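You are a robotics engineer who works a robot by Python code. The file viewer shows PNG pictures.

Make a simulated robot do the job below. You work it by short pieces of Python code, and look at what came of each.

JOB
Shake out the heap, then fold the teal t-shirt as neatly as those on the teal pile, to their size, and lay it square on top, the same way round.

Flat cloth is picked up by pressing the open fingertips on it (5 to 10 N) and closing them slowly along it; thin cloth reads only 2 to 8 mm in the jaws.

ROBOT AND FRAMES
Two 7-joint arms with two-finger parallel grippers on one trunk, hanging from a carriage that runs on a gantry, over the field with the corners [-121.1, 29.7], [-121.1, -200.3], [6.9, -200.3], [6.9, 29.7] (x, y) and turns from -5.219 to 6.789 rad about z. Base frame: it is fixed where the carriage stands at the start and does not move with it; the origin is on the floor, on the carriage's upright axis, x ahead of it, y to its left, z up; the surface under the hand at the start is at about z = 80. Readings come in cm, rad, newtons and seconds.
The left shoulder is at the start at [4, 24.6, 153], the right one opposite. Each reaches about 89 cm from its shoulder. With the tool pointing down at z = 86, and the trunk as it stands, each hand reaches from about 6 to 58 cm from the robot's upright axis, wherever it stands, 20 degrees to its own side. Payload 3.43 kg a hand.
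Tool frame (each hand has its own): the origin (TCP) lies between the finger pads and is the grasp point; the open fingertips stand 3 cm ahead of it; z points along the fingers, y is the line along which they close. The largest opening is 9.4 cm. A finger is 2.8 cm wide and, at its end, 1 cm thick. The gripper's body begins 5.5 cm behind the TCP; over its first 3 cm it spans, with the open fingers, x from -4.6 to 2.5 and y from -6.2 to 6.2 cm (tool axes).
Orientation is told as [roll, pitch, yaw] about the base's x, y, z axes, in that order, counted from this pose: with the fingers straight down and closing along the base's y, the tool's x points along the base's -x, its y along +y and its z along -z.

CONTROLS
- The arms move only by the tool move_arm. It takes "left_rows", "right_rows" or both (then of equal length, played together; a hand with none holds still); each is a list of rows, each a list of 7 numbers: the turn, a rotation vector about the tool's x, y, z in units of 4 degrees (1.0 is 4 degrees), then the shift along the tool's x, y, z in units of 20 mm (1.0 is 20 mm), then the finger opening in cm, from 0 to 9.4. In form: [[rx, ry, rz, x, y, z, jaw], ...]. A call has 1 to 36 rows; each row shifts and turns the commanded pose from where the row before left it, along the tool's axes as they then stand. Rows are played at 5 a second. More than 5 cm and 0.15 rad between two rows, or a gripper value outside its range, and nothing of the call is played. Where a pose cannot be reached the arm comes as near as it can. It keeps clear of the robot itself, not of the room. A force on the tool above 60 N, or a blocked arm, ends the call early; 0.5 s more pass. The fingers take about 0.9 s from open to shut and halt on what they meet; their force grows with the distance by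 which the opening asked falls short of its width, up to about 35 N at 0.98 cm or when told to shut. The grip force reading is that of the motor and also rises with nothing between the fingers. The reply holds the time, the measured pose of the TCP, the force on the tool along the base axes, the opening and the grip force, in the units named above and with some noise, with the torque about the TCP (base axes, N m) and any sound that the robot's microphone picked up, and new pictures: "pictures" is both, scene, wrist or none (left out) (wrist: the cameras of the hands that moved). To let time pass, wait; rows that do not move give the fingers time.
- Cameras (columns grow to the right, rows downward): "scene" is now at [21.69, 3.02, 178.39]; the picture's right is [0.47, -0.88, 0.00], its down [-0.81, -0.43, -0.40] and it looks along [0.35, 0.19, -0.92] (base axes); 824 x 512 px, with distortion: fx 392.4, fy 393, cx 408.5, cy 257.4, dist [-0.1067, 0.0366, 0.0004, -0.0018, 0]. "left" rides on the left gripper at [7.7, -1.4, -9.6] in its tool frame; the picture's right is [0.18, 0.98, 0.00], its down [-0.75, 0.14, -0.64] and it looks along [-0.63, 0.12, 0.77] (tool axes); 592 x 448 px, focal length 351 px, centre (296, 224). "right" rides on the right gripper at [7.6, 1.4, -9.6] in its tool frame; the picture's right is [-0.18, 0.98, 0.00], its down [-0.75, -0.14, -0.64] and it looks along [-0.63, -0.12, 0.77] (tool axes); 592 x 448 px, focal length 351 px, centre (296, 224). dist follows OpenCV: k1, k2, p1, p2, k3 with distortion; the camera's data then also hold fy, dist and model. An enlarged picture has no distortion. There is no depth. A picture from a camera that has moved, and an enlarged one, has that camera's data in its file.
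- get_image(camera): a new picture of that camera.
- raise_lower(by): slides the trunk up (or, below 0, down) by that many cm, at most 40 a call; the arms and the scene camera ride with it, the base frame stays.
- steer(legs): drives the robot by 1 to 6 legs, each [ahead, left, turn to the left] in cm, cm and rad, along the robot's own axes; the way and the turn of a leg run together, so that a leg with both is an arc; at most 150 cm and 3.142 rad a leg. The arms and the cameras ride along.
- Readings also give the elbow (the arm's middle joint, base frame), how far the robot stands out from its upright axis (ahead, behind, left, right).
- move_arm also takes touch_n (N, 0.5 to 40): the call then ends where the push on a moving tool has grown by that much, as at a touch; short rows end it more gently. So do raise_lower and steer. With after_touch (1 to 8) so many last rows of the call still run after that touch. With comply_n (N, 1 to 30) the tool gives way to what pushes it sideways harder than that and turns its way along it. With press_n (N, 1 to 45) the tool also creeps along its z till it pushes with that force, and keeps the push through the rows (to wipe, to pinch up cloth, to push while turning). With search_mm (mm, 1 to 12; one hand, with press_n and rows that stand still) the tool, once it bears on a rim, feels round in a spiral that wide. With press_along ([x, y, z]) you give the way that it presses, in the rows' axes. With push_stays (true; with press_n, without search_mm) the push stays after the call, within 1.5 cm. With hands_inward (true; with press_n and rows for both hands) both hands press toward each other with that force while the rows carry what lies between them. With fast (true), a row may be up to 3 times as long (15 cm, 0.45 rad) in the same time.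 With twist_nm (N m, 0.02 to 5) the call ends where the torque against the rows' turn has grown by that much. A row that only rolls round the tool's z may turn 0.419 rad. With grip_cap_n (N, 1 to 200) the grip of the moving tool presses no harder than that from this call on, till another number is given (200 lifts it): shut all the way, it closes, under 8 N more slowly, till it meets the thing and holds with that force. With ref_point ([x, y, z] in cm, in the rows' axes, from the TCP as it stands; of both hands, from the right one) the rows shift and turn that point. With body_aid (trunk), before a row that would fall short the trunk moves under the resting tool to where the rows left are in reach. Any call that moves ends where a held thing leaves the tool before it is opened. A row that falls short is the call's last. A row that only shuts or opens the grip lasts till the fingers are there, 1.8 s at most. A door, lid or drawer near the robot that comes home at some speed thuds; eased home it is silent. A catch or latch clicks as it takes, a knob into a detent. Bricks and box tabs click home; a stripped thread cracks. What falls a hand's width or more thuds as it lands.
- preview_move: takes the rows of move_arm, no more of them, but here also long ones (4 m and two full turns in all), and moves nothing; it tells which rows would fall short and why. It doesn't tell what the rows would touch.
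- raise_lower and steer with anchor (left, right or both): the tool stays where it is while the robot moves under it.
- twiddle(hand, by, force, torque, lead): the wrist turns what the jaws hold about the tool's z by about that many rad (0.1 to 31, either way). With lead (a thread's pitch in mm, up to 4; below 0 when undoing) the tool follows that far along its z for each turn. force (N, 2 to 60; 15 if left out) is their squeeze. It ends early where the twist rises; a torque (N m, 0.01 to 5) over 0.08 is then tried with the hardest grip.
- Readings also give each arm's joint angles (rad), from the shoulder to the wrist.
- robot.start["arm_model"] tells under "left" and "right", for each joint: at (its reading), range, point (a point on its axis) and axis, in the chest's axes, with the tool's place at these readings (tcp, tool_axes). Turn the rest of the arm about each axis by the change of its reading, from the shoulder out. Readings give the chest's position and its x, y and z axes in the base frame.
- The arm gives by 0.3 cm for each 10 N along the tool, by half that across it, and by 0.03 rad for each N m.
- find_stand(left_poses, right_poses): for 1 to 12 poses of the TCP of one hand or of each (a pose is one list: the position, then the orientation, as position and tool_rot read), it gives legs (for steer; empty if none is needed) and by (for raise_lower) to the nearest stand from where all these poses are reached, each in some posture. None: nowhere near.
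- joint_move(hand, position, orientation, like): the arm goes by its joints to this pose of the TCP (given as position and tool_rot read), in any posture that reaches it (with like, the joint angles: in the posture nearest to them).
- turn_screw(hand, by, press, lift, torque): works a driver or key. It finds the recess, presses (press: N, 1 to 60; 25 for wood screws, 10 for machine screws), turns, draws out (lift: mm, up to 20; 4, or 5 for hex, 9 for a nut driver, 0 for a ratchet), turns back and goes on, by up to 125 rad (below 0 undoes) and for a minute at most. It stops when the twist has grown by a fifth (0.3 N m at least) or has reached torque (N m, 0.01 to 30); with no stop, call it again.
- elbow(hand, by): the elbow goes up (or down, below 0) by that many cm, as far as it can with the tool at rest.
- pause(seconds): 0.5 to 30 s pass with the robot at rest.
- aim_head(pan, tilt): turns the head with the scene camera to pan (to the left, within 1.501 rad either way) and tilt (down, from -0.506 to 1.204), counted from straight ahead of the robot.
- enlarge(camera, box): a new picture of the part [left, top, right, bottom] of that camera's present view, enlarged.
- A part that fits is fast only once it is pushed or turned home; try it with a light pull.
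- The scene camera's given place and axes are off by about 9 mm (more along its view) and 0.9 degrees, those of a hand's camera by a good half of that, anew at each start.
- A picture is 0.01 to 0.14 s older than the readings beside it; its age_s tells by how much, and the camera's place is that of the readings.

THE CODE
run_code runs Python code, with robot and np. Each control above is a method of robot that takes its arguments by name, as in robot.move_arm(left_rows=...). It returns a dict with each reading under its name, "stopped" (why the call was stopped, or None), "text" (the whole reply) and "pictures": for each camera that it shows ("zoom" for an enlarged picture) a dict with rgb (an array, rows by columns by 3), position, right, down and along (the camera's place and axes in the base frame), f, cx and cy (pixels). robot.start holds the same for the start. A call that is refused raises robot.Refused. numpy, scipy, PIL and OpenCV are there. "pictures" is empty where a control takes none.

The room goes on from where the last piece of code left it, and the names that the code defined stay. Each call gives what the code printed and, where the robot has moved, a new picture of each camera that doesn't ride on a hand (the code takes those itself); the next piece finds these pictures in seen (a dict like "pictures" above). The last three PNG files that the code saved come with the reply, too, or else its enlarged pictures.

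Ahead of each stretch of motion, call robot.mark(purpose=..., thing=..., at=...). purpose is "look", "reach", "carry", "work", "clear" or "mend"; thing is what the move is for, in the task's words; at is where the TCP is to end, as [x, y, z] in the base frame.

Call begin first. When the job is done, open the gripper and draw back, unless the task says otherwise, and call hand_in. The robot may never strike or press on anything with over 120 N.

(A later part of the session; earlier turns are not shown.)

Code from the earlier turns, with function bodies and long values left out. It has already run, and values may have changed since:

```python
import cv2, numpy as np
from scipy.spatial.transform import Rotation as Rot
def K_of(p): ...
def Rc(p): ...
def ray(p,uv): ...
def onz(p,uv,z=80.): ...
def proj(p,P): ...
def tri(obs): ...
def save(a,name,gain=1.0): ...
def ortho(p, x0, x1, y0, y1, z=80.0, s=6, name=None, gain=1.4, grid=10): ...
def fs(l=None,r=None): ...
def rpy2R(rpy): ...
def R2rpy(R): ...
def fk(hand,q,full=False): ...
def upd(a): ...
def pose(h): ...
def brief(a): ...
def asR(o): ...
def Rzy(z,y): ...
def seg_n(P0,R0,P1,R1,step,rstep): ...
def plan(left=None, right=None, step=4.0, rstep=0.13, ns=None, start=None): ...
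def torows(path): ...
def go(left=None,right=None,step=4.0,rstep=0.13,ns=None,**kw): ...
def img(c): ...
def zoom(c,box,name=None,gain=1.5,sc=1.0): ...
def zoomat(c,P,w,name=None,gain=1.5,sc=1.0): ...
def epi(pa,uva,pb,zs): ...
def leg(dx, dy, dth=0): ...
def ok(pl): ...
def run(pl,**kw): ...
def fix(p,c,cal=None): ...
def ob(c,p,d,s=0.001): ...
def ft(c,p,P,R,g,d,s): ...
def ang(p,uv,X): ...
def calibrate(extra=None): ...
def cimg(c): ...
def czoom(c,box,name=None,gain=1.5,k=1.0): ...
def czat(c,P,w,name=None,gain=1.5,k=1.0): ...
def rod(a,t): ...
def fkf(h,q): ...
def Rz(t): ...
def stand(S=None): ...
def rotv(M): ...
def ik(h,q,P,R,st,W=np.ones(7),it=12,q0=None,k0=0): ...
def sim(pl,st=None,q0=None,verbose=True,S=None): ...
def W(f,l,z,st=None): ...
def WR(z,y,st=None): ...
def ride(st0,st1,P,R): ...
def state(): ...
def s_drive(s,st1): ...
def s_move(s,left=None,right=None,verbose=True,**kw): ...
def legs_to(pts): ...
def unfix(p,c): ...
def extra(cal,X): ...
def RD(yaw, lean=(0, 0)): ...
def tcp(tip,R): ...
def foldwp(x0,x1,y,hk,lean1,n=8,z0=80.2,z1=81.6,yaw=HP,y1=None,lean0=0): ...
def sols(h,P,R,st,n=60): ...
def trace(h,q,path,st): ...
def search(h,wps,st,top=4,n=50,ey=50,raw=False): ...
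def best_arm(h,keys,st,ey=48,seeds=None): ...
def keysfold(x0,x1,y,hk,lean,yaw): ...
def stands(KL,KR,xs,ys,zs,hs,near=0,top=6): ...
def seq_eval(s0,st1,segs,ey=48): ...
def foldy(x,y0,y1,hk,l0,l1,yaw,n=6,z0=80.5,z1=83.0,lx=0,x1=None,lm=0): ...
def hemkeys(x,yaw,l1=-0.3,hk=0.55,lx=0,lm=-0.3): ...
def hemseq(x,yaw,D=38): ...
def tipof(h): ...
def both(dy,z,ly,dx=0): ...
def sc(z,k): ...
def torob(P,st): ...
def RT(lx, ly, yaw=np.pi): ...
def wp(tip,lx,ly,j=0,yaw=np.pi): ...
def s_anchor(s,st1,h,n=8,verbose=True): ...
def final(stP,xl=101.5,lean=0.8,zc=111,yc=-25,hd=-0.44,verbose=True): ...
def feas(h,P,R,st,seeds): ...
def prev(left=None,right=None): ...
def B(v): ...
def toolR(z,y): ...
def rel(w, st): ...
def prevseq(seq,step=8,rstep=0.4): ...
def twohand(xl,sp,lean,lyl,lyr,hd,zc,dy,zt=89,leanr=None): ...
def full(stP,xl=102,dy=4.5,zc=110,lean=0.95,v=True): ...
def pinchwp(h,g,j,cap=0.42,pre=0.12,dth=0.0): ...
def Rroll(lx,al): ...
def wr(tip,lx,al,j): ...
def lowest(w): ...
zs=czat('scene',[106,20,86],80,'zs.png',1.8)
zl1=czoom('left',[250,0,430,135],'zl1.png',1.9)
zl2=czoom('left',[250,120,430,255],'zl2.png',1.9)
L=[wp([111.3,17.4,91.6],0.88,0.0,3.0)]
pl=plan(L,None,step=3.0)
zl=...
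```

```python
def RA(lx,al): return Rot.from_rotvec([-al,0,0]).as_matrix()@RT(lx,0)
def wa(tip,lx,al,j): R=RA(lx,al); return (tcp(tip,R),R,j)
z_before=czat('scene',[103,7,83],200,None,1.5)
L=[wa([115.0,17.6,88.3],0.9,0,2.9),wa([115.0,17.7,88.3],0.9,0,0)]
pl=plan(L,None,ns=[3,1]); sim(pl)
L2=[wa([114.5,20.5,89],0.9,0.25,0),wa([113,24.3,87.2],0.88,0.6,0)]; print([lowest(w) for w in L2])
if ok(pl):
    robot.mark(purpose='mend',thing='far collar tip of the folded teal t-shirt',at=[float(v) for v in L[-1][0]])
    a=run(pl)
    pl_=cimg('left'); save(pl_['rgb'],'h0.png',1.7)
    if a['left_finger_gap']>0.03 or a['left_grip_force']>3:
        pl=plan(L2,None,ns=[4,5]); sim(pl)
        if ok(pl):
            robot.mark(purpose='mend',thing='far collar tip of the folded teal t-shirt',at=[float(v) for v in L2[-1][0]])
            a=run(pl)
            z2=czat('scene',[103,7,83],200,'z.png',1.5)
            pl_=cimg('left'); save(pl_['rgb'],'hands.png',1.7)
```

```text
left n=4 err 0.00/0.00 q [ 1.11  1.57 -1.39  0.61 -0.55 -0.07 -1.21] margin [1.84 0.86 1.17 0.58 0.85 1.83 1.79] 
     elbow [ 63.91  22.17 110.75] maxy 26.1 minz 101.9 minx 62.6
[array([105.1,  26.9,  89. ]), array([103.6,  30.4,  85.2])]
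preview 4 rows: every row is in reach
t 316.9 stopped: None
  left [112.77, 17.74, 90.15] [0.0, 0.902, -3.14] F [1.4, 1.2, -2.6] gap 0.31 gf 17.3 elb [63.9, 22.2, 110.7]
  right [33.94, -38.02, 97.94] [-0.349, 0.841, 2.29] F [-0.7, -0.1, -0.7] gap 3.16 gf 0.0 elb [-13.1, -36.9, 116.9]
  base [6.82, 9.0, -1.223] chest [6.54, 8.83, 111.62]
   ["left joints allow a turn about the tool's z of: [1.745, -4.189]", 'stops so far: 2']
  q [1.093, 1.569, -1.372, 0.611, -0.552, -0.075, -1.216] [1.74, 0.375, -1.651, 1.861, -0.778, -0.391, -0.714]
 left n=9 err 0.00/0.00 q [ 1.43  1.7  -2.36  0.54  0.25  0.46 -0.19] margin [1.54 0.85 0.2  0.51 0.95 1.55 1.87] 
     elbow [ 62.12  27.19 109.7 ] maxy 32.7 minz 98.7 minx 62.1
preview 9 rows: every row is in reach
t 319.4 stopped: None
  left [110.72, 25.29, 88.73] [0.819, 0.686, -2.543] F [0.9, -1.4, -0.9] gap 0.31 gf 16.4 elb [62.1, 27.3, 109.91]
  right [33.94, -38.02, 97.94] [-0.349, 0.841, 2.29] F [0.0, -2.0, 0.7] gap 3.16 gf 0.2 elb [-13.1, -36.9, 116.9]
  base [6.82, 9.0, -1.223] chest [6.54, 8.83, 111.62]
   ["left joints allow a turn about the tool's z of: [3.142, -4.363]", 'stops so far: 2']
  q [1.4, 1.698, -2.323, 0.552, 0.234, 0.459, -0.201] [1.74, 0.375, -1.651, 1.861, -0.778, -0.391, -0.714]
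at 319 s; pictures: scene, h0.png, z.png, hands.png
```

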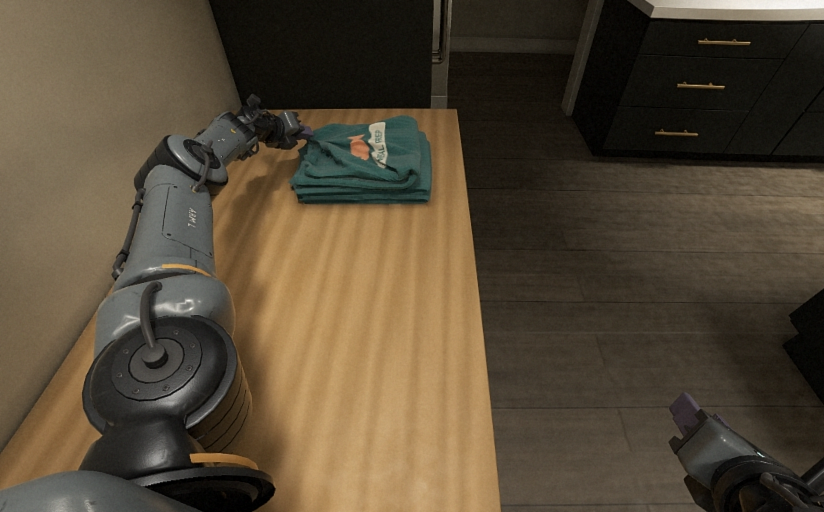

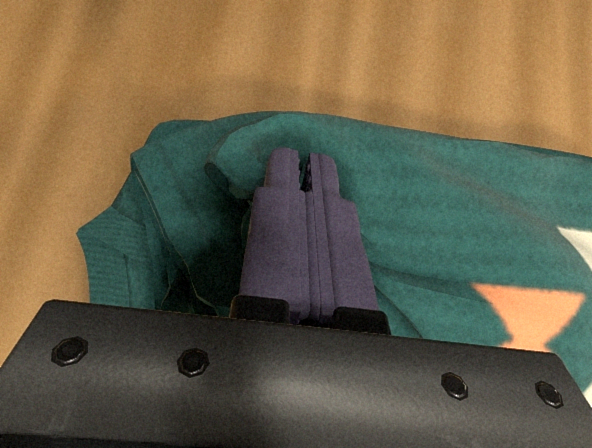

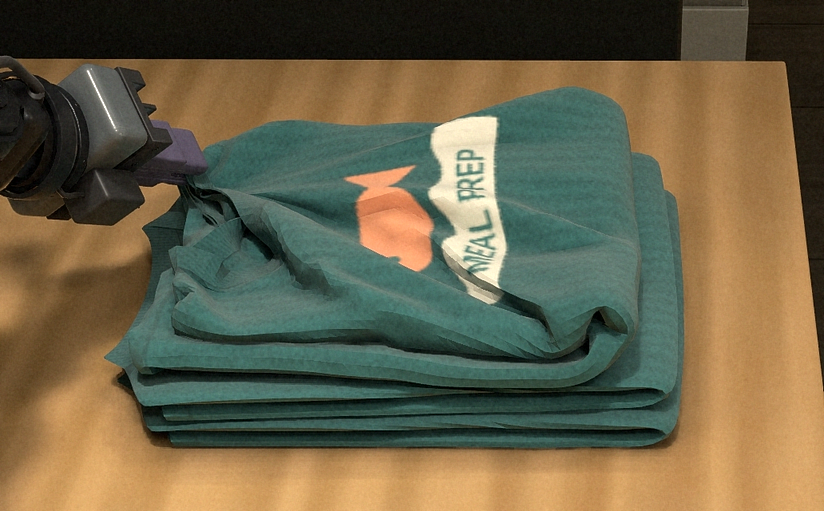

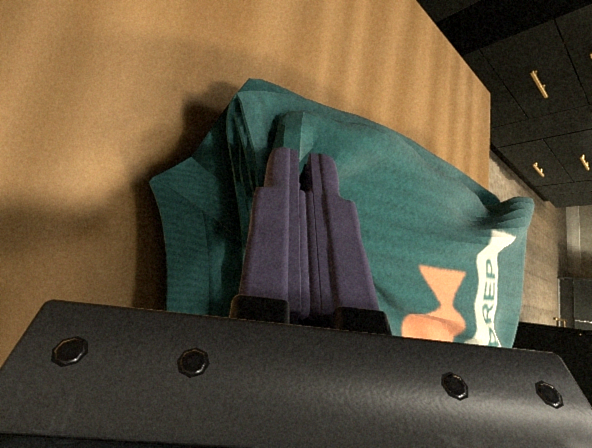

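```python
a_=ortho(z_before,86,128,-12,32,86,14,None,1.5,5); b_=ortho(z2,86,128,-12,32,86,14,None,1.5,5)
save(np.hstack([a_,b_]),'or.png',1.0)
zs=czat('scene',[108,20,86],80,'zs.png',1.8)
zl=czoom('left',[190,60,390,210],'zl.png',2.0)
```

```text
at 319 s; pictures: or.png, zs.png, zl.png
```

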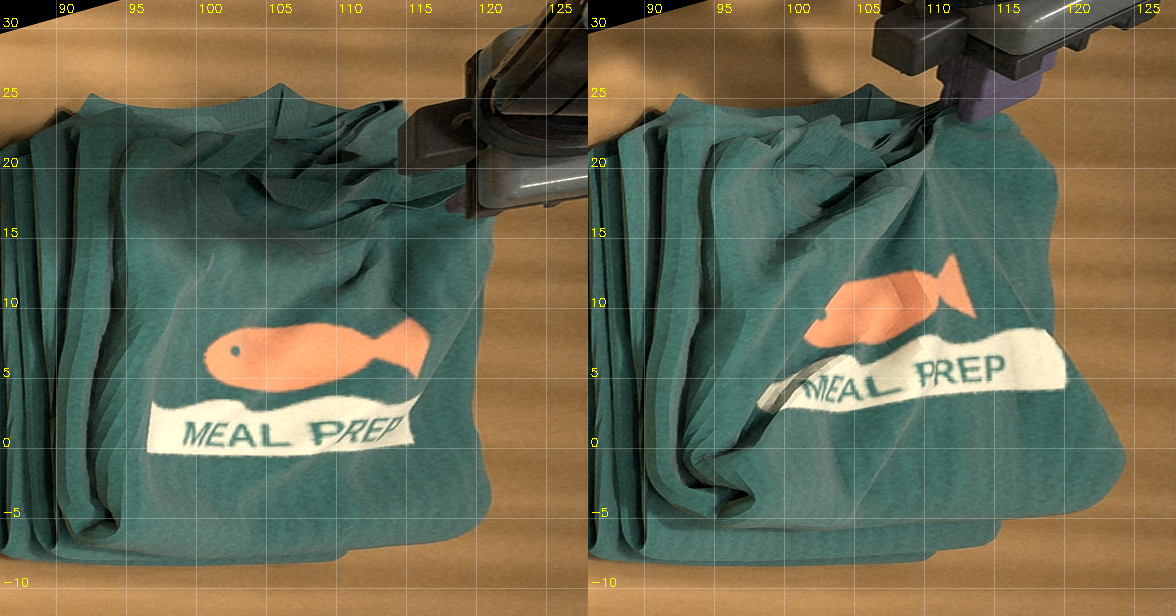

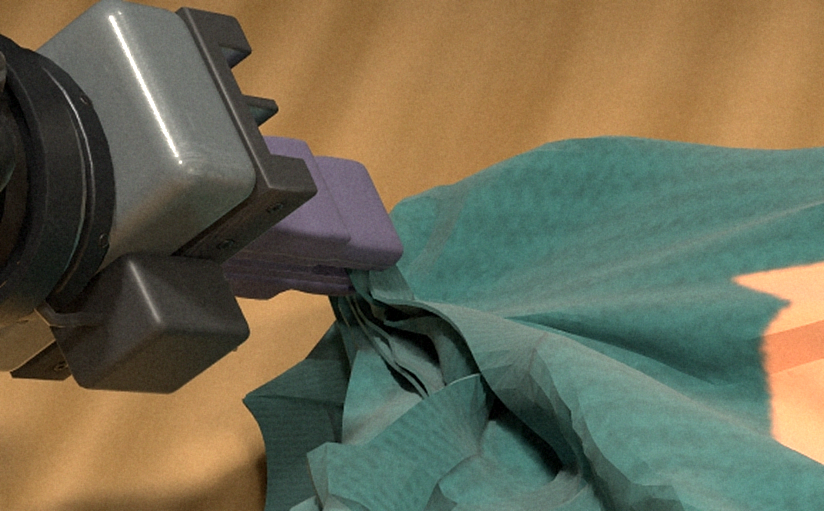

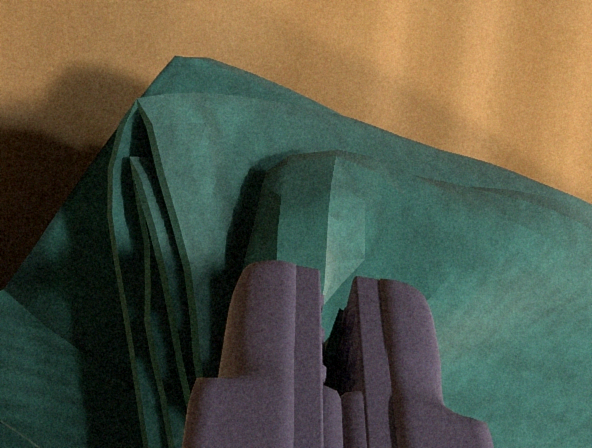

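```python
L=[wa([114.0,21.6,87.3],0.88,0.6,0)]; print([lowest(w) for w in L])
pl=plan(L,None,ns=[4]); sim(pl)
if ok(pl):
    robot.mark(purpose='mend',thing='fold of the teal t-shirt',at=[float(v) for v in L[-1][0]])
    a=run(pl)
    z3=czat('scene',[103,7,83],200,'z.png',1.5)
    pl_=cimg('left'); save(pl_['rgb'],'hands.png',1.7)
    a_=ortho(z2,86,128,-12,32,86,14,None,1.5,5); b_=ortho(z3,86,128,-12,32,86,14,None,1.5,5)
    save(np.hstack([a_,b_]),'or.png',1.0)
```

```text
[array([104.6,  27.7,  85.3])]
 left n=4 err 0.00/0.00 q [ 1.47  1.64 -2.4   0.51  0.22  0.45 -0.18] margin [1.5  0.88 0.17 0.47 1.24 1.55 2.8 ] 
     elbow [ 62.81  25.43 109.35] maxy 31.9 minz 98.8 minx 62.3
preview 4 rows: every row is in reach
t 320.6 stopped: None
  left [111.77, 22.63, 88.8] [0.815, 0.688, -2.543] F [2.0, 2.2, -1.6] gap 0.28 gf 16.0 elb [62.8, 25.4, 109.4]
  right [33.94, -38.01, 97.94] [-0.349, 0.841, 2.29] F [0.6, -2.2, 0.1] gap 3.16 gf 0.1 elb [-13.1, -36.9, 116.9]
  base [6.82, 9.0, -1.223] chest [6.54, 8.83, 111.62]
   ["left joints allow a turn about the tool's z of: [2.967, -4.189]", 'stops so far: 2']
  q [1.452, 1.635, -2.382, 0.504, 0.215, 0.454, -0.175] [1.74, 0.375, -1.651, 1.861, -0.778, -0.391, -0.714]
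at 321 s; pictures: scene, z.png, hands.png, or.png
```

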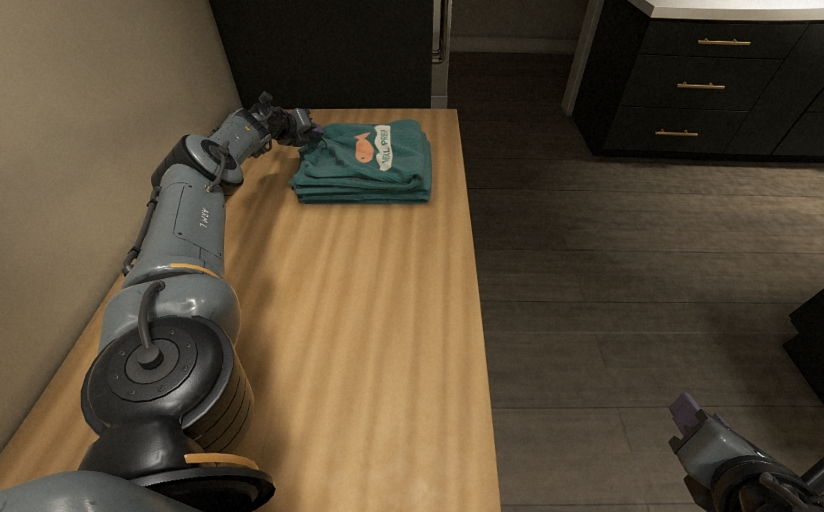

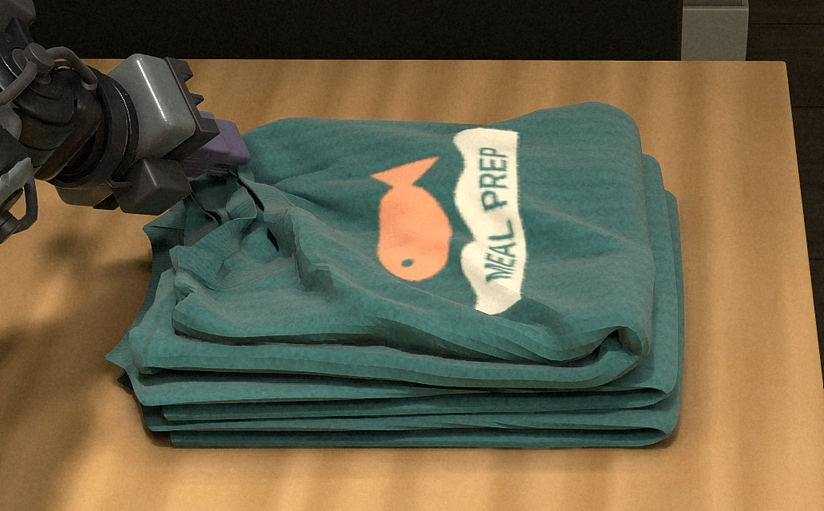

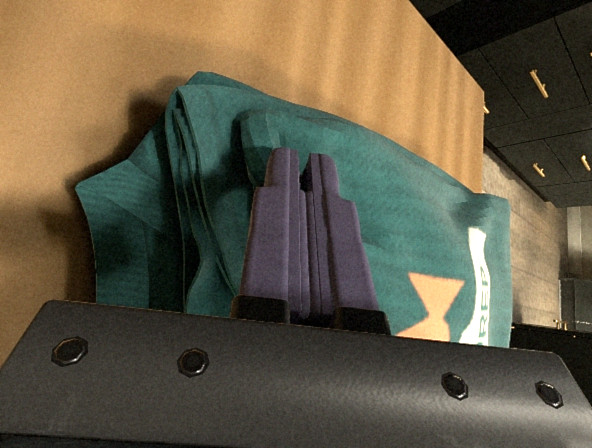

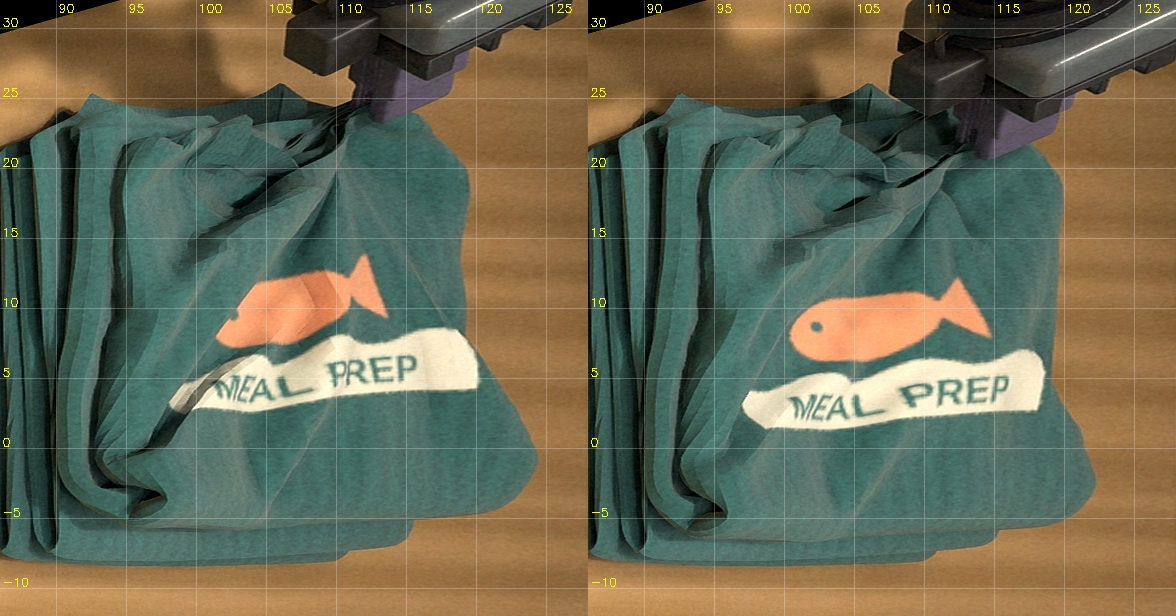

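```python
L=[wa([113.7,22.2,86.7],0.88,0.7,0),wa([113.7,22.2,86.9],0.88,0.7,1.8),wa([111.3,24.2,88.8],0.88,0.62,2.2),wa([104,24,93],0.85,0.3,3),wa([96.5,20,93.5],0.8,0.0,3)]; print([lowest(w) for w in L])
pl=plan(L,None,ns=[2,3,3,3,4]); sim(pl)
if ok(pl):
    robot.mark(purpose='clear',thing='far collar tip of the folded teal t-shirt',at=[float(v) for v in L[-1][0]])
    a=run(pl)
    z3=czat('scene',[103,7,83],200,'z.png',1.5)
    zs=czat('scene',[106,20,86],80,'zs.png',1.8)
    pl_=cimg('left'); zl=czoom('left',[190,0,430,180],None,1.8); save(np.hstack([pl_['rgb'],zl['rgb']]),'hands.png',1.7)
```

```text
[array([104.3,  28.1,  84.1]), array([104.3,  28.1,  84.3]), array([101.9,  30.3,  86.7]), array([94.7, 30.5, 93.2]), array([87.3, 26.2, 96.1])]
 left n=15 err 0.14/0.00 q [ 1.43  2.17 -1.43  1.65 -0.95 -0.42 -0.97] margin [0.67 0.4  0.   0.42 0.52 1.49 1.91] 
     elbow [ 53.51  38.85 114.43] maxy 39.0 minz 97.4 minx 53.4
preview 15 rows: every row is in reach
t 324.3 stopped: None
  left [94.48, 19.76, 95.55] [-0.04, 0.801, 3.108] F [1.1, 0.7, -3.0] gap 2.98 gf 0.2 elb [53.8, 38.5, 115.4]
  right [33.93, -38.02, 97.93] [-0.349, 0.841, 2.292] F [0.2, -0.8, 0.0] gap 3.16 gf 0.0 elb [-13.1, -36.9, 116.8]
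  base [6.81, 9.0, -1.223] chest [6.54, 8.82, 111.6]
   ["left joints allow a turn about the tool's z of: [3.316, -4.538]", 'stops so far: 2']
  q [1.365, 2.155, -1.41, 1.655, -0.937, -0.426, -0.956] [1.738, 0.375, -1.649, 1.861, -0.78, -0.391, -0.714]
at 324 s; pictures: scene, z.png, zs.png, hands.png
```

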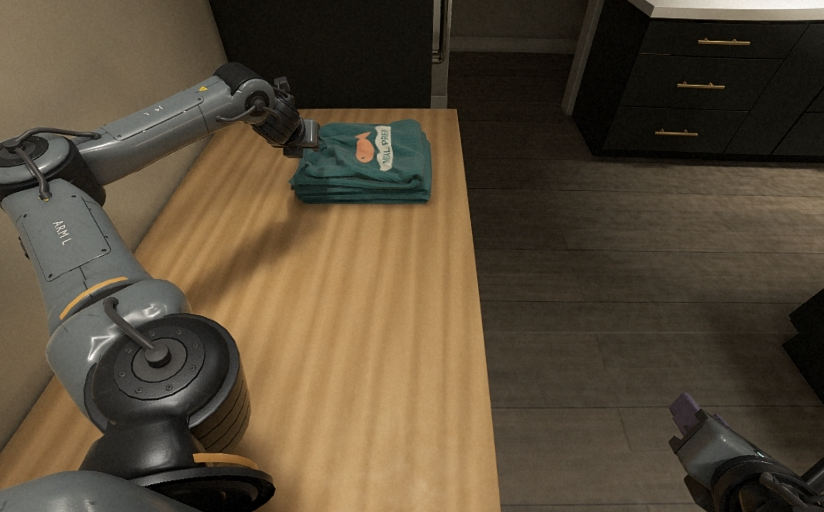

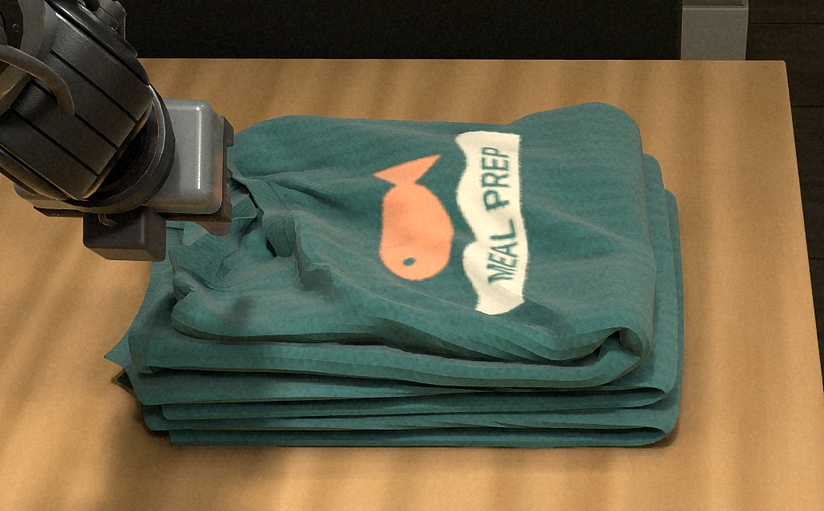

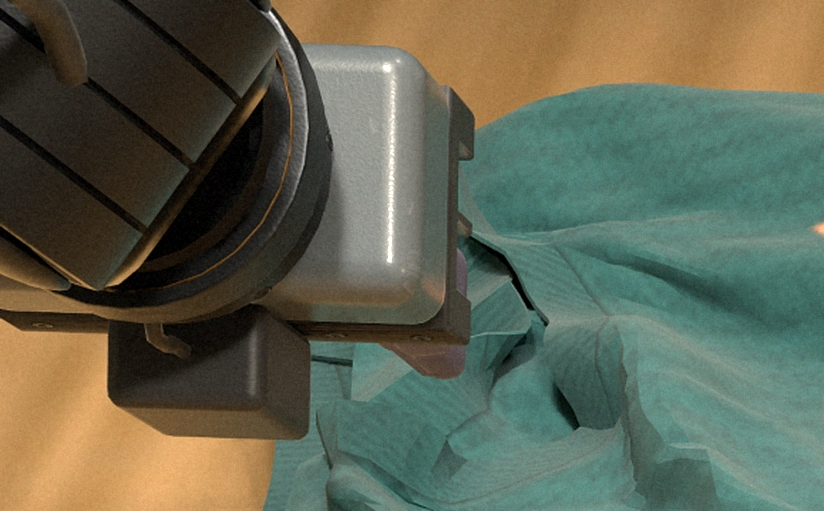

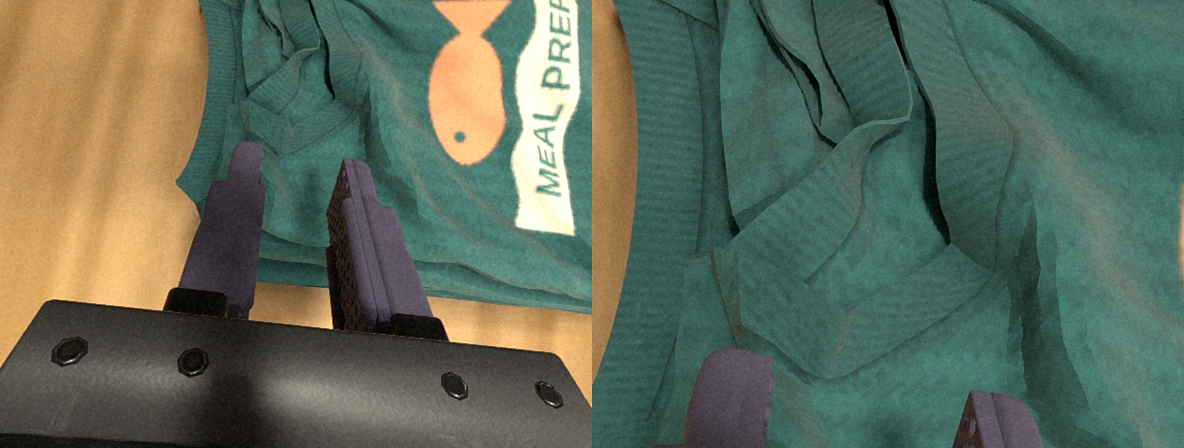

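```python
ortho(pl_,88,114,4,32,85.7,28,'or.png',1.8,2)
zs2=czat('scene',[100,19,86],60,'zs2.png',1.9)
zl2=czoom('left',[200,60,400,210],'zl2.png',2.0)
```

```text
at 324 s; pictures: or.png, zs2.png, zl2.png
```

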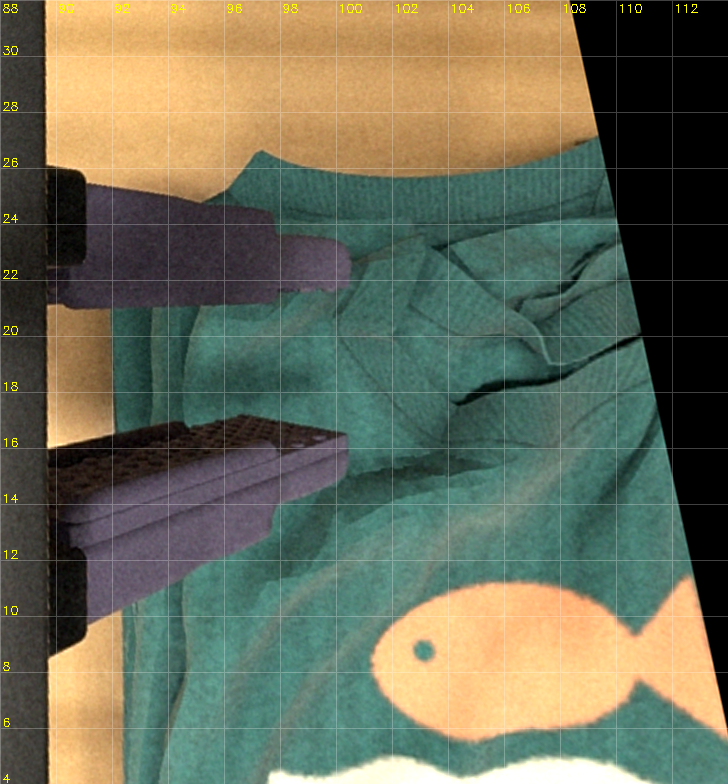

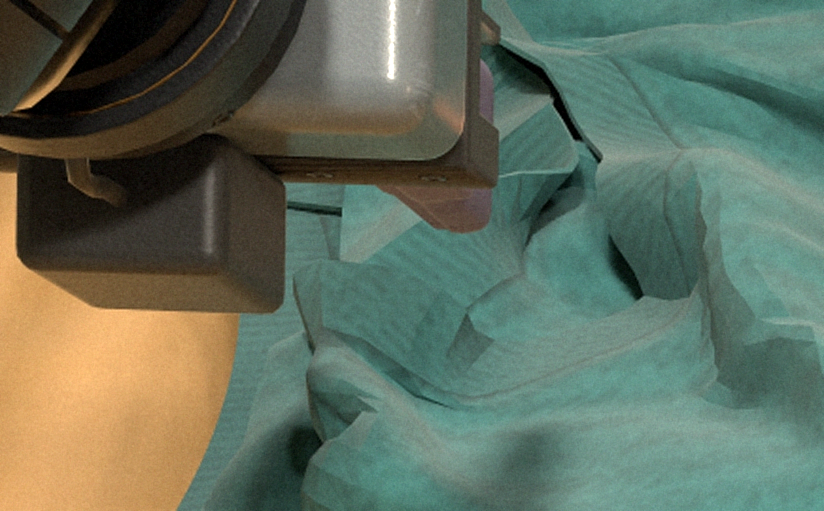

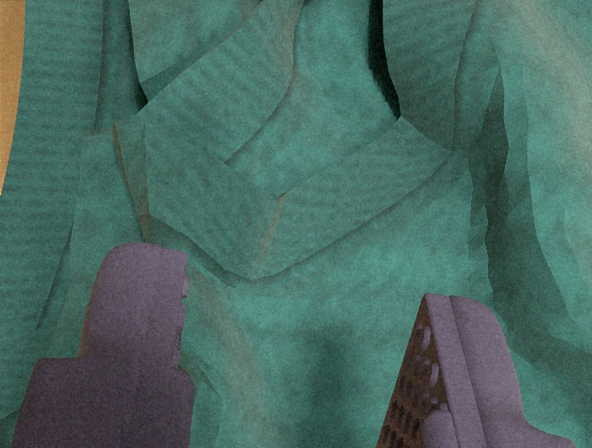

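```python
for n,a_,b_ in [('tip',(326,262),(146,125)),('tip under',(297,270),(114,123)),('band inner corner',(490,342),(275,198)),('band inner b',(468,308),(226,164)),('band outer corner',(455,402),(255,280)),('front kink',(640,297),(400,117)),('front seam kink',(695,297),(450,150)),('seam base',(315,345),(148,240)),('ruck top',(765,322),(535,235)),('back band seam',(522,272),(293,85))]:
    print(n,tri([(zs2,a_),(zl2,b_)]))
zs3=czat('scene',[95,10,85],120,'zs3.png',1.9)
```

```text
tip (array([102.54,  22.78,  86.96]), [0.04, 0.04])
tip under (array([102.57,  23.42,  86.75]), [0.07, 0.07])
band inner corner (array([102.13,  19.87,  85.42]), [0.1, 0.1])
band inner b (array([102.79,  20.72,  85.6 ]), [0.45, 0.45])
band outer corner (array([100.18,  20.13,  85.43]), [0.03, 0.03])
front kink (array([104.73,  17.35,  84.8 ]), [0.04, 0.04])
front seam kink (array([103.96,  16.13,  85.26]), [0.04, 0.04])
seam base (array([100.22,  22.49,  86.68]), [0.04, 0.04])
ruck top (array([101.91,  14.29,  86.12]), [0.01, 0.01])
back band seam (array([104.95,  19.79,  85.13]), [0.1, 0.1])
at 324 s; pictures: zs3.png
```

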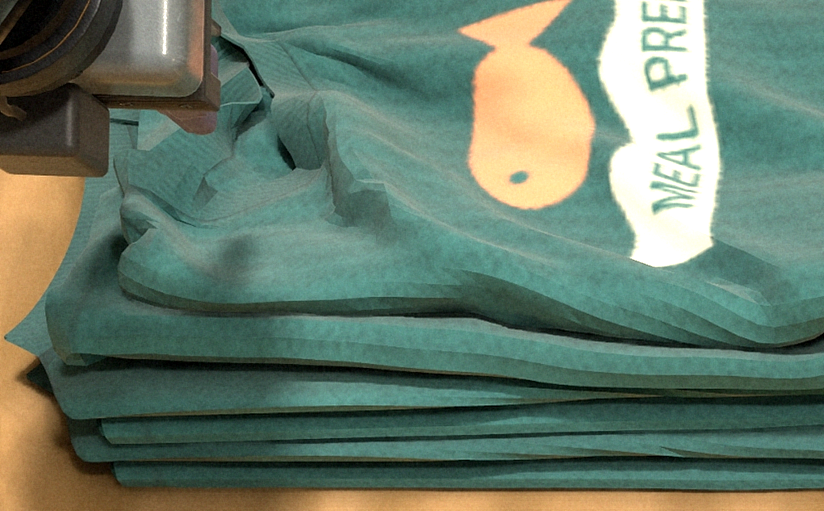

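```python
L=[wa([97.3,24,89.6],0.5,0.8,3)]; print([lowest(w) for w in L])
pl=plan(L,None,step=3.0,rstep=0.12); q=sim(pl)
s=s_move(state(),left=L,verbose=False); s=s_move(s,left=[wa([98.5,20.9,86.1],0.5,0.8,0)]); s=s_move(s,left=[wa([95.9,23.5,86],0.5,1.05,0),wa([94,27,88],0.5,0.95,2)])
if ok(pl):
    robot.mark(purpose='mend',thing='near shoulder of the folded teal t-shirt',at=[float(v) for v in L[-1][0]])
    a=run(pl)
    zs2=czat('scene',[99,20,86],60,'zs2.png',1.9)
    pl_=cimg('left'); zl2=czoom('left',[190,60,430,240],None,1.8); save(np.hstack([pl_['rgb'],zl2['rgb']]),'hands.png',1.8)
```

```text
[array([89.2, 32. , 88.8])]
 left n=8 err 0.00/0.00 q [ 1.68  2.17 -1.64  1.07 -0.85  0.56 -1.05] margin [1.29 0.34 0.92 0.9  0.57 1.45 1.95] 
     elbow [ 53.33  39.08 109.53] maxy 40.3 minz 103.0 minx 51.9
 left n=2 err 0.00/0.00 q [ 1.79  2.12 -1.78  1.05 -0.78  0.51 -1.03] margin [1.18 0.42 0.79 1.02 0.65 1.48 1.96] 
     elbow [ 54.66  37.63 107.7 ] maxy 38.4 minz 99.5 minx 54.0
 left n=4 err 0.00/0.00 q [ 1.77  2.29 -1.72  1.09 -0.81  0.69 -1.06] margin [1.05 0.27 0.74 0.97 0.66 1.29 1.94] 
     elbow [ 50.15  41.25 107.17] maxy 43.5 minz 95.6 minx 50.1
preview 8 rows: every row is in reach
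t 326.4 stopped: None
  left [95.91, 25.77, 91.32] [0.866, 0.342, -2.768] F [-0.5, -0.5, -2.0] gap 2.98 gf 0.1 elb [53.3, 39.1, 109.5]
  right [33.96, -38.02, 97.95] [-0.349, 0.841, 2.29] F [0.1, 0.0, 0.5] gap 3.16 gf 0.0 elb [-13.1, -36.9, 116.9]
  base [6.82, 9.0, -1.223] chest [6.56, 8.83, 111.66]
   ["left joints allow a turn about the tool's z of: [3.665, -4.538]", 'stops so far: 2']
  q [1.684, 2.173, -1.649, 1.073, -0.845, 0.553, -1.044] [1.738, 0.375, -1.649, 1.861, -0.778, -0.393, -0.714]
at 326 s; pictures: scene, zs2.png, hands.png
```

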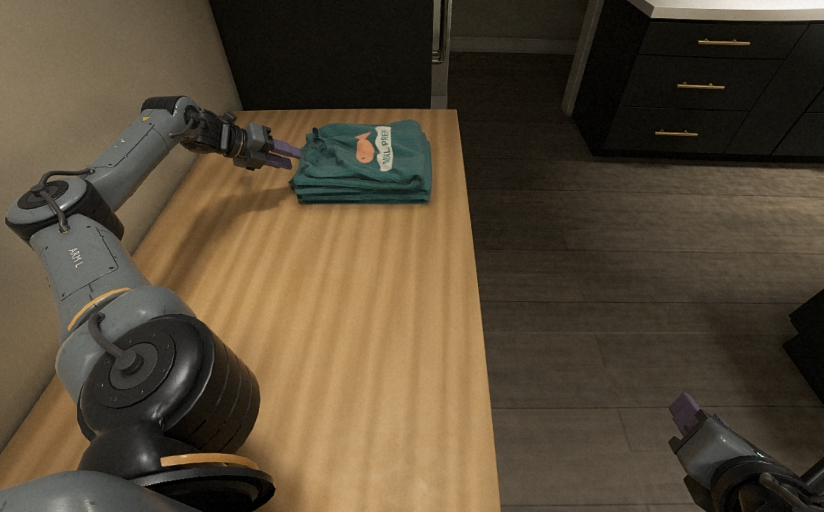

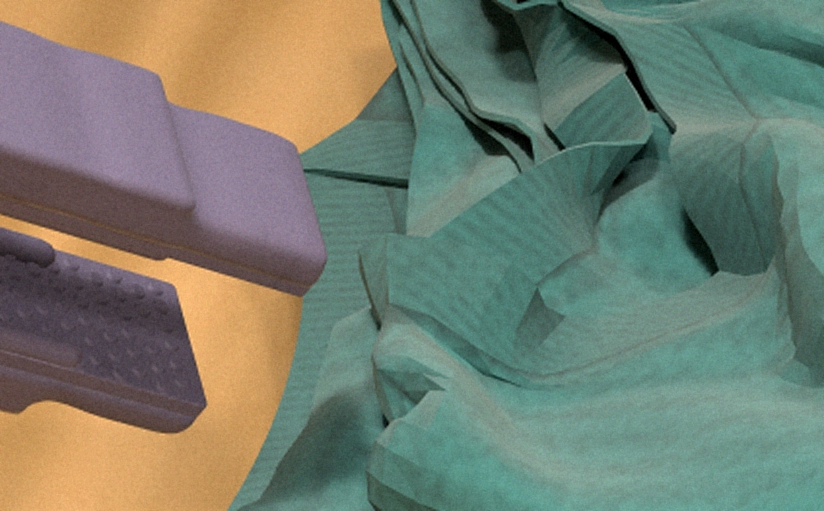

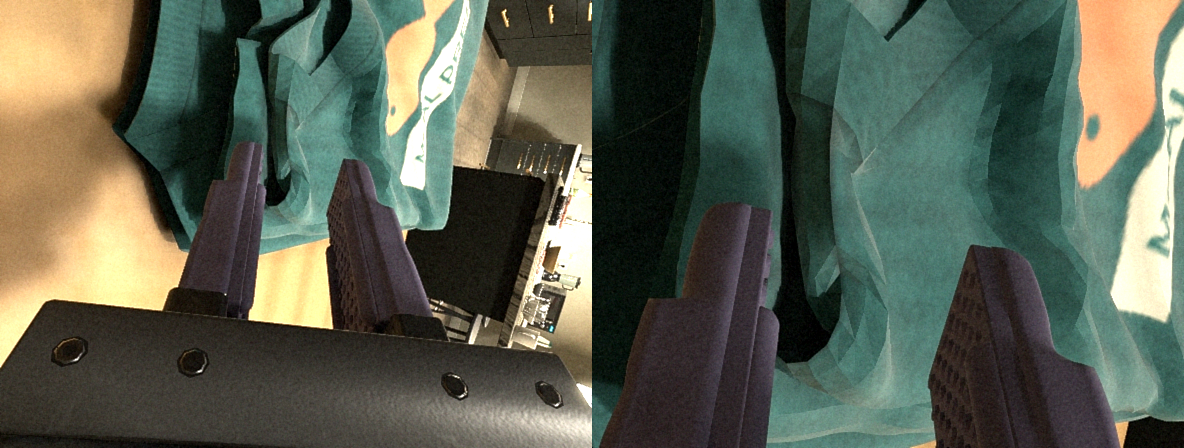

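```python
zl4=czoom('left',[200,20,360,240],'zl4.png',2.4)
print(zl4['rgb'].shape, zl4['position'])
for n,P in [('tip',[102.54,22.78,86.96]),('tip under',[102.57,23.42,86.75]),('seam base',[100.22,22.49,86.68]),('outer corner',[100.18,20.13,85.43])]:
    print(n,proj(zl4,np.array([P])).round(0),proj(zs2,np.array([P])).round(0))
im=np.clip((zl4['rgb']/255.)**0.7*255*1.5,0,255).astype(np.uint8).copy()
save(im,'zl4.png',1.0)
```

```text
(448, 592, 3) [97.94 35.17 98.23]
tip [[317.  72.]] [[390. 234.]]
tip under [[291.  60.]] [[359. 243.]]
seam base [[300. 183.]] [[383. 319.]]
outer corner [[322. 202.]] [[523. 379.]]
at 326 s; pictures: zl4.png
```

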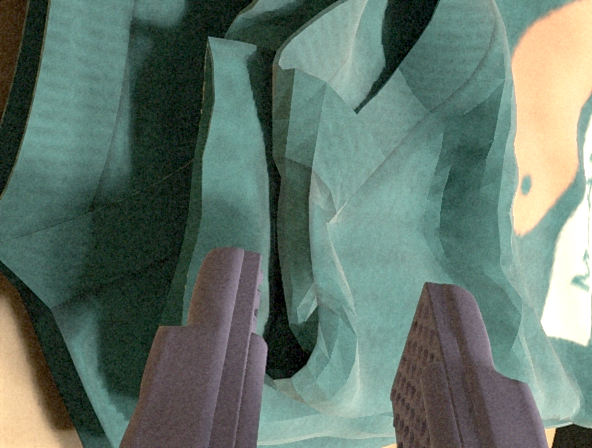

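```python
for n,a_,b_ in [('hem flap corner',(364,309),(208,38)),('shoulder dent',(446,391),(338,280)),('roll low',(388,425),(305,345)),('corner',(368,480),(270,385)),('tip under',(360,247),(280,68))]:
    print(n,tri([(zs2,a_),(zl4,b_)]))
# rays of the seam's lower outline and of the hem flap outline, cut with planes x=const
def onx(p,uv,x):
    v=ray(p,uv)[0]; o=np.array(p['position'],float); return o,v
for uv in [(279,180),(282,260),(290,320),(305,200),(308,260),(268,180),(200,180),(190,240)]:
    print(uv,[onz(zl4,uv,z)[0].round(1).tolist() for z in (84.5,85.5,86.5)])
```

```text
hem flap corner (array([103.07,  23.93,  84.78]), [0.17, 0.17])
shoulder dent (array([98.11, 20.82, 86.76]), [0.16, 0.16])
roll low (array([96.54, 21.63, 86.91]), [0.05, 0.05])
corner (array([95.48, 21.95, 86.38]), [0.16, 0.16])
tip under (array([102.47,  23.45,  86.61]), [0.11, 0.11])
(279, 180) [[100.5, 20.9, 84.5], [100.4, 22.0, 85.5], [100.2, 23.0, 86.5]]
(282, 260) [[98.5, 20.4, 84.5], [98.5, 21.4, 85.5], [98.4, 22.5, 86.5]]
(290, 320) [[96.9, 19.6, 84.5], [97.0, 20.8, 85.5], [97.1, 21.9, 86.5]]
(305, 200) [[100.2, 19.8, 84.5], [100.1, 20.9, 85.5], [99.9, 22.0, 86.5]]
(308, 260) [[98.7, 19.3, 84.5], [98.6, 20.4, 85.5], [98.6, 21.6, 86.5]]
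(268, 180) [[100.5, 21.3, 84.5], [100.3, 22.3, 85.5], [100.1, 23.3, 86.5]]
(200, 180) [[100.0, 23.6, 84.5], [99.8, 24.4, 85.5], [99.7, 25.3, 86.5]]
(190, 240) [[98.6, 23.7, 84.5], [98.5, 24.5, 85.5], [98.5, 25.3, 86.5]]
at 326 s; pictures: none, as the robot has not moved
```

```python
L=[wa([98.5,22.7,87.35],0.5,0.82,3.0),wa([98.6,20.4,86.85],0.5,0.85,2.4),wa([98.6,20.6,86.25],0.5,0.85,0.9),wa([98.6,20.6,86.25],0.5,0.85,0)]; print([lowest(w) for w in L])
pl=plan(L,None,ns=[3,4,3,1]); sim(pl)
if ok(pl):
    robot.mark(purpose='mend',thing='near shoulder of the folded teal t-shirt',at=[float(v) for v in L[-1][0]])
    a=run(pl)
    z4=czat('scene',[103,7,83],200,'z.png',1.5)
    zs2=czat('scene',[99,20,86],60,'zs2.png',1.9)
    pl_=cimg('left'); zl2=czoom('left',[190,60,430,240],None,1.8); save(np.hstack([pl_['rgb'],zl2['rgb']]),'hands.png',1.8)
```

```text
[array([90.4, 30.7, 86.3]), array([90.5, 28.4, 85.6]), array([90.5, 28.6, 85. ]), array([90.5, 28.6, 85. ])]
 left n=11 err 0.00/0.00 q [ 1.82  2.13 -1.79  1.03 -0.77  0.55 -1.03] margin [1.14 0.41 0.77 0.97 0.64 1.43 1.95] 
     elbow [ 54.69  37.53 107.19] maxy 38.7 minz 98.9 minx 53.7
preview 11 rows: every row is in reach
t 329.5 stopped: None
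  left [97.2, 22.45, 88.0] [0.918, 0.323, -2.749] F [0.2, -0.1, 0.9] gap 0.28 gf 35.0 elb [54.6, 37.6, 107.2]
  right [33.96, -38.02, 97.94] [-0.349, 0.841, 2.29] F [0.1, -1.2, 1.3] gap 3.16 gf 0.0 elb [-13.2, -36.9, 116.8]
  base [6.82, 9.0, -1.223] chest [6.56, 8.84, 111.66]
   ["left joints allow a turn about the tool's z of: [3.491, -4.712]", 'stops so far: 2']
  q [1.817, 2.128, -1.798, 1.042, -0.754, 0.548, -1.012] [1.738, 0.375, -1.649, 1.861, -0.778, -0.393, -0.714]
at 330 s; pictures: scene, z.png, zs2.png, hands.png
```

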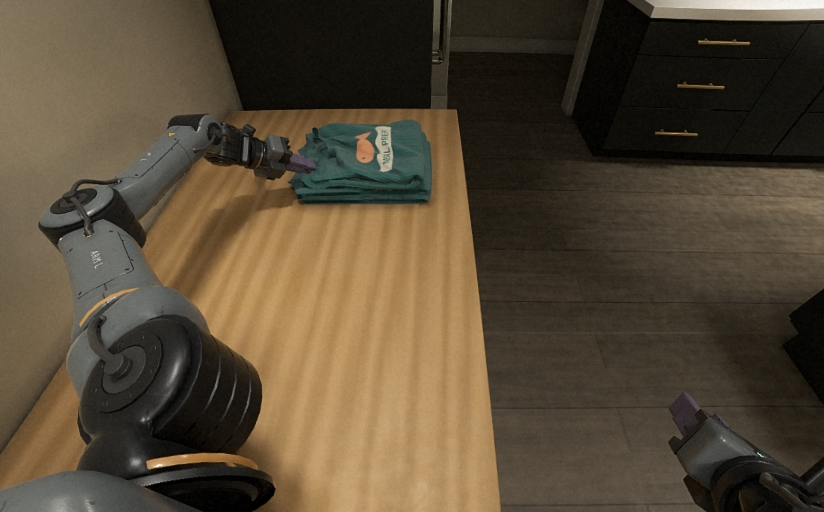

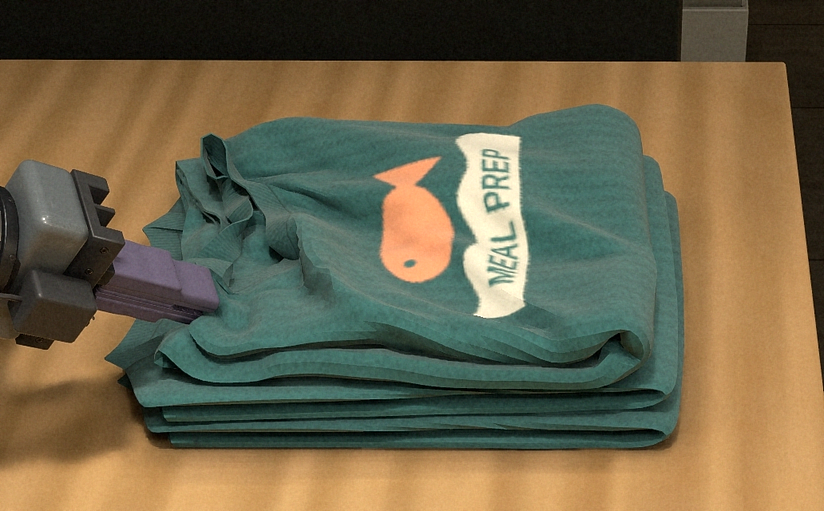

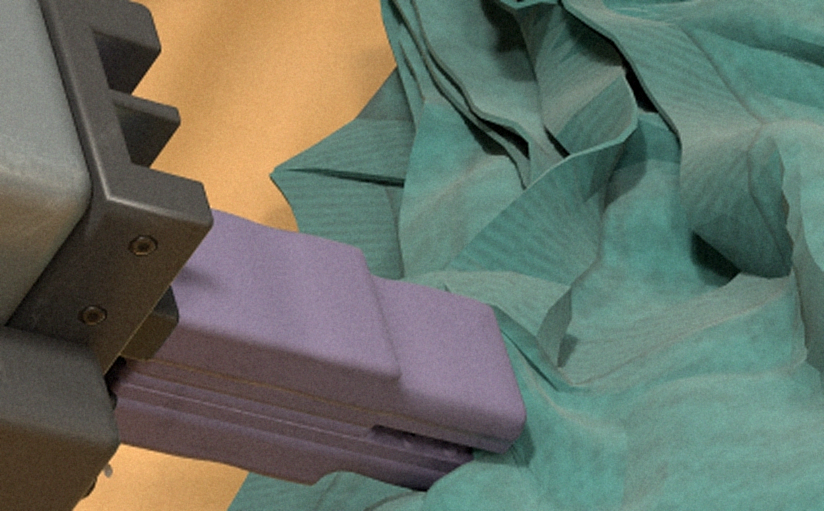

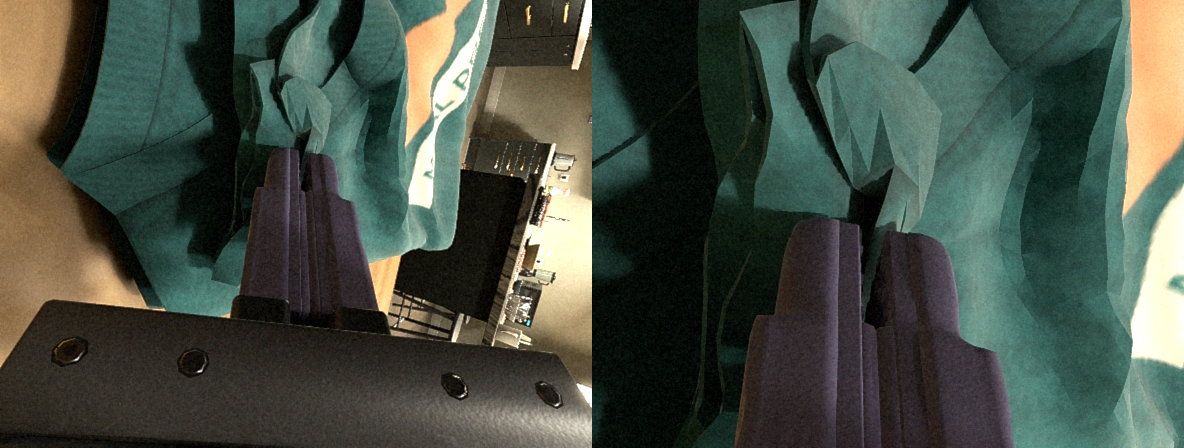

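```python
L=[wa([96.2,23.5,86.0],0.5,0.98,0)]; print([lowest(w) for w in L])
pl=plan(L,None,ns=[6]); sim(pl)
if ok(pl):
    robot.mark(purpose='mend',thing='near shoulder of the folded teal t-shirt',at=[float(v) for v in L[-1][0]])
    a=run(pl)
    z5=czat('scene',[103,7,83],200,'z.png',1.5)
    a_=ortho(z4,86,128,-12,32,85.5,14,None,1.5,5); b_=ortho(z5,86,128,-12,32,85.5,14,None,1.5,5)
    save(np.hstack([a_,b_]),'or.png',1.0)
    pl_=cimg('left'); save(pl_['rgb'],'hands.png',1.8)
```

```text
[array([88.1, 31.2, 83.7])]
 left n=6 err 0.00/0.00 q [ 1.87  2.22 -1.81  1.04 -0.75  0.67 -1.04] margin [1.1  0.34 0.75 1.   0.71 1.33 1.97] 
     elbow [ 52.31  39.37 105.68] maxy 40.6 minz 96.7 minx 52.3
preview 6 rows: every row is in reach
t 331.2 stopped: None
  left [94.86, 25.56, 87.4] [1.04, 0.265, -2.712] F [1.9, -1.5, -0.9] gap 0.25 gf 35.1 elb [52.4, 39.3, 105.4]
  right [33.98, -38.04, 97.95] [-0.349, 0.841, 2.29] F [-0.7, -2.6, -0.2] gap 3.16 gf 0.0 elb [-13.1, -36.9, 116.8]
  base [6.82, 9.0, -1.223] chest [6.58, 8.81, 111.57]
   ["left joints allow a turn about the tool's z of: [3.491, -4.538]", 'stops so far: 2']
  q [1.881, 2.218, -1.806, 1.028, -0.78, 0.663, -1.051] [1.738, 0.375, -1.648, 1.861, -0.78, -0.391, -0.714]
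at 332 s; pictures: scene, z.png, or.png, hands.png
```

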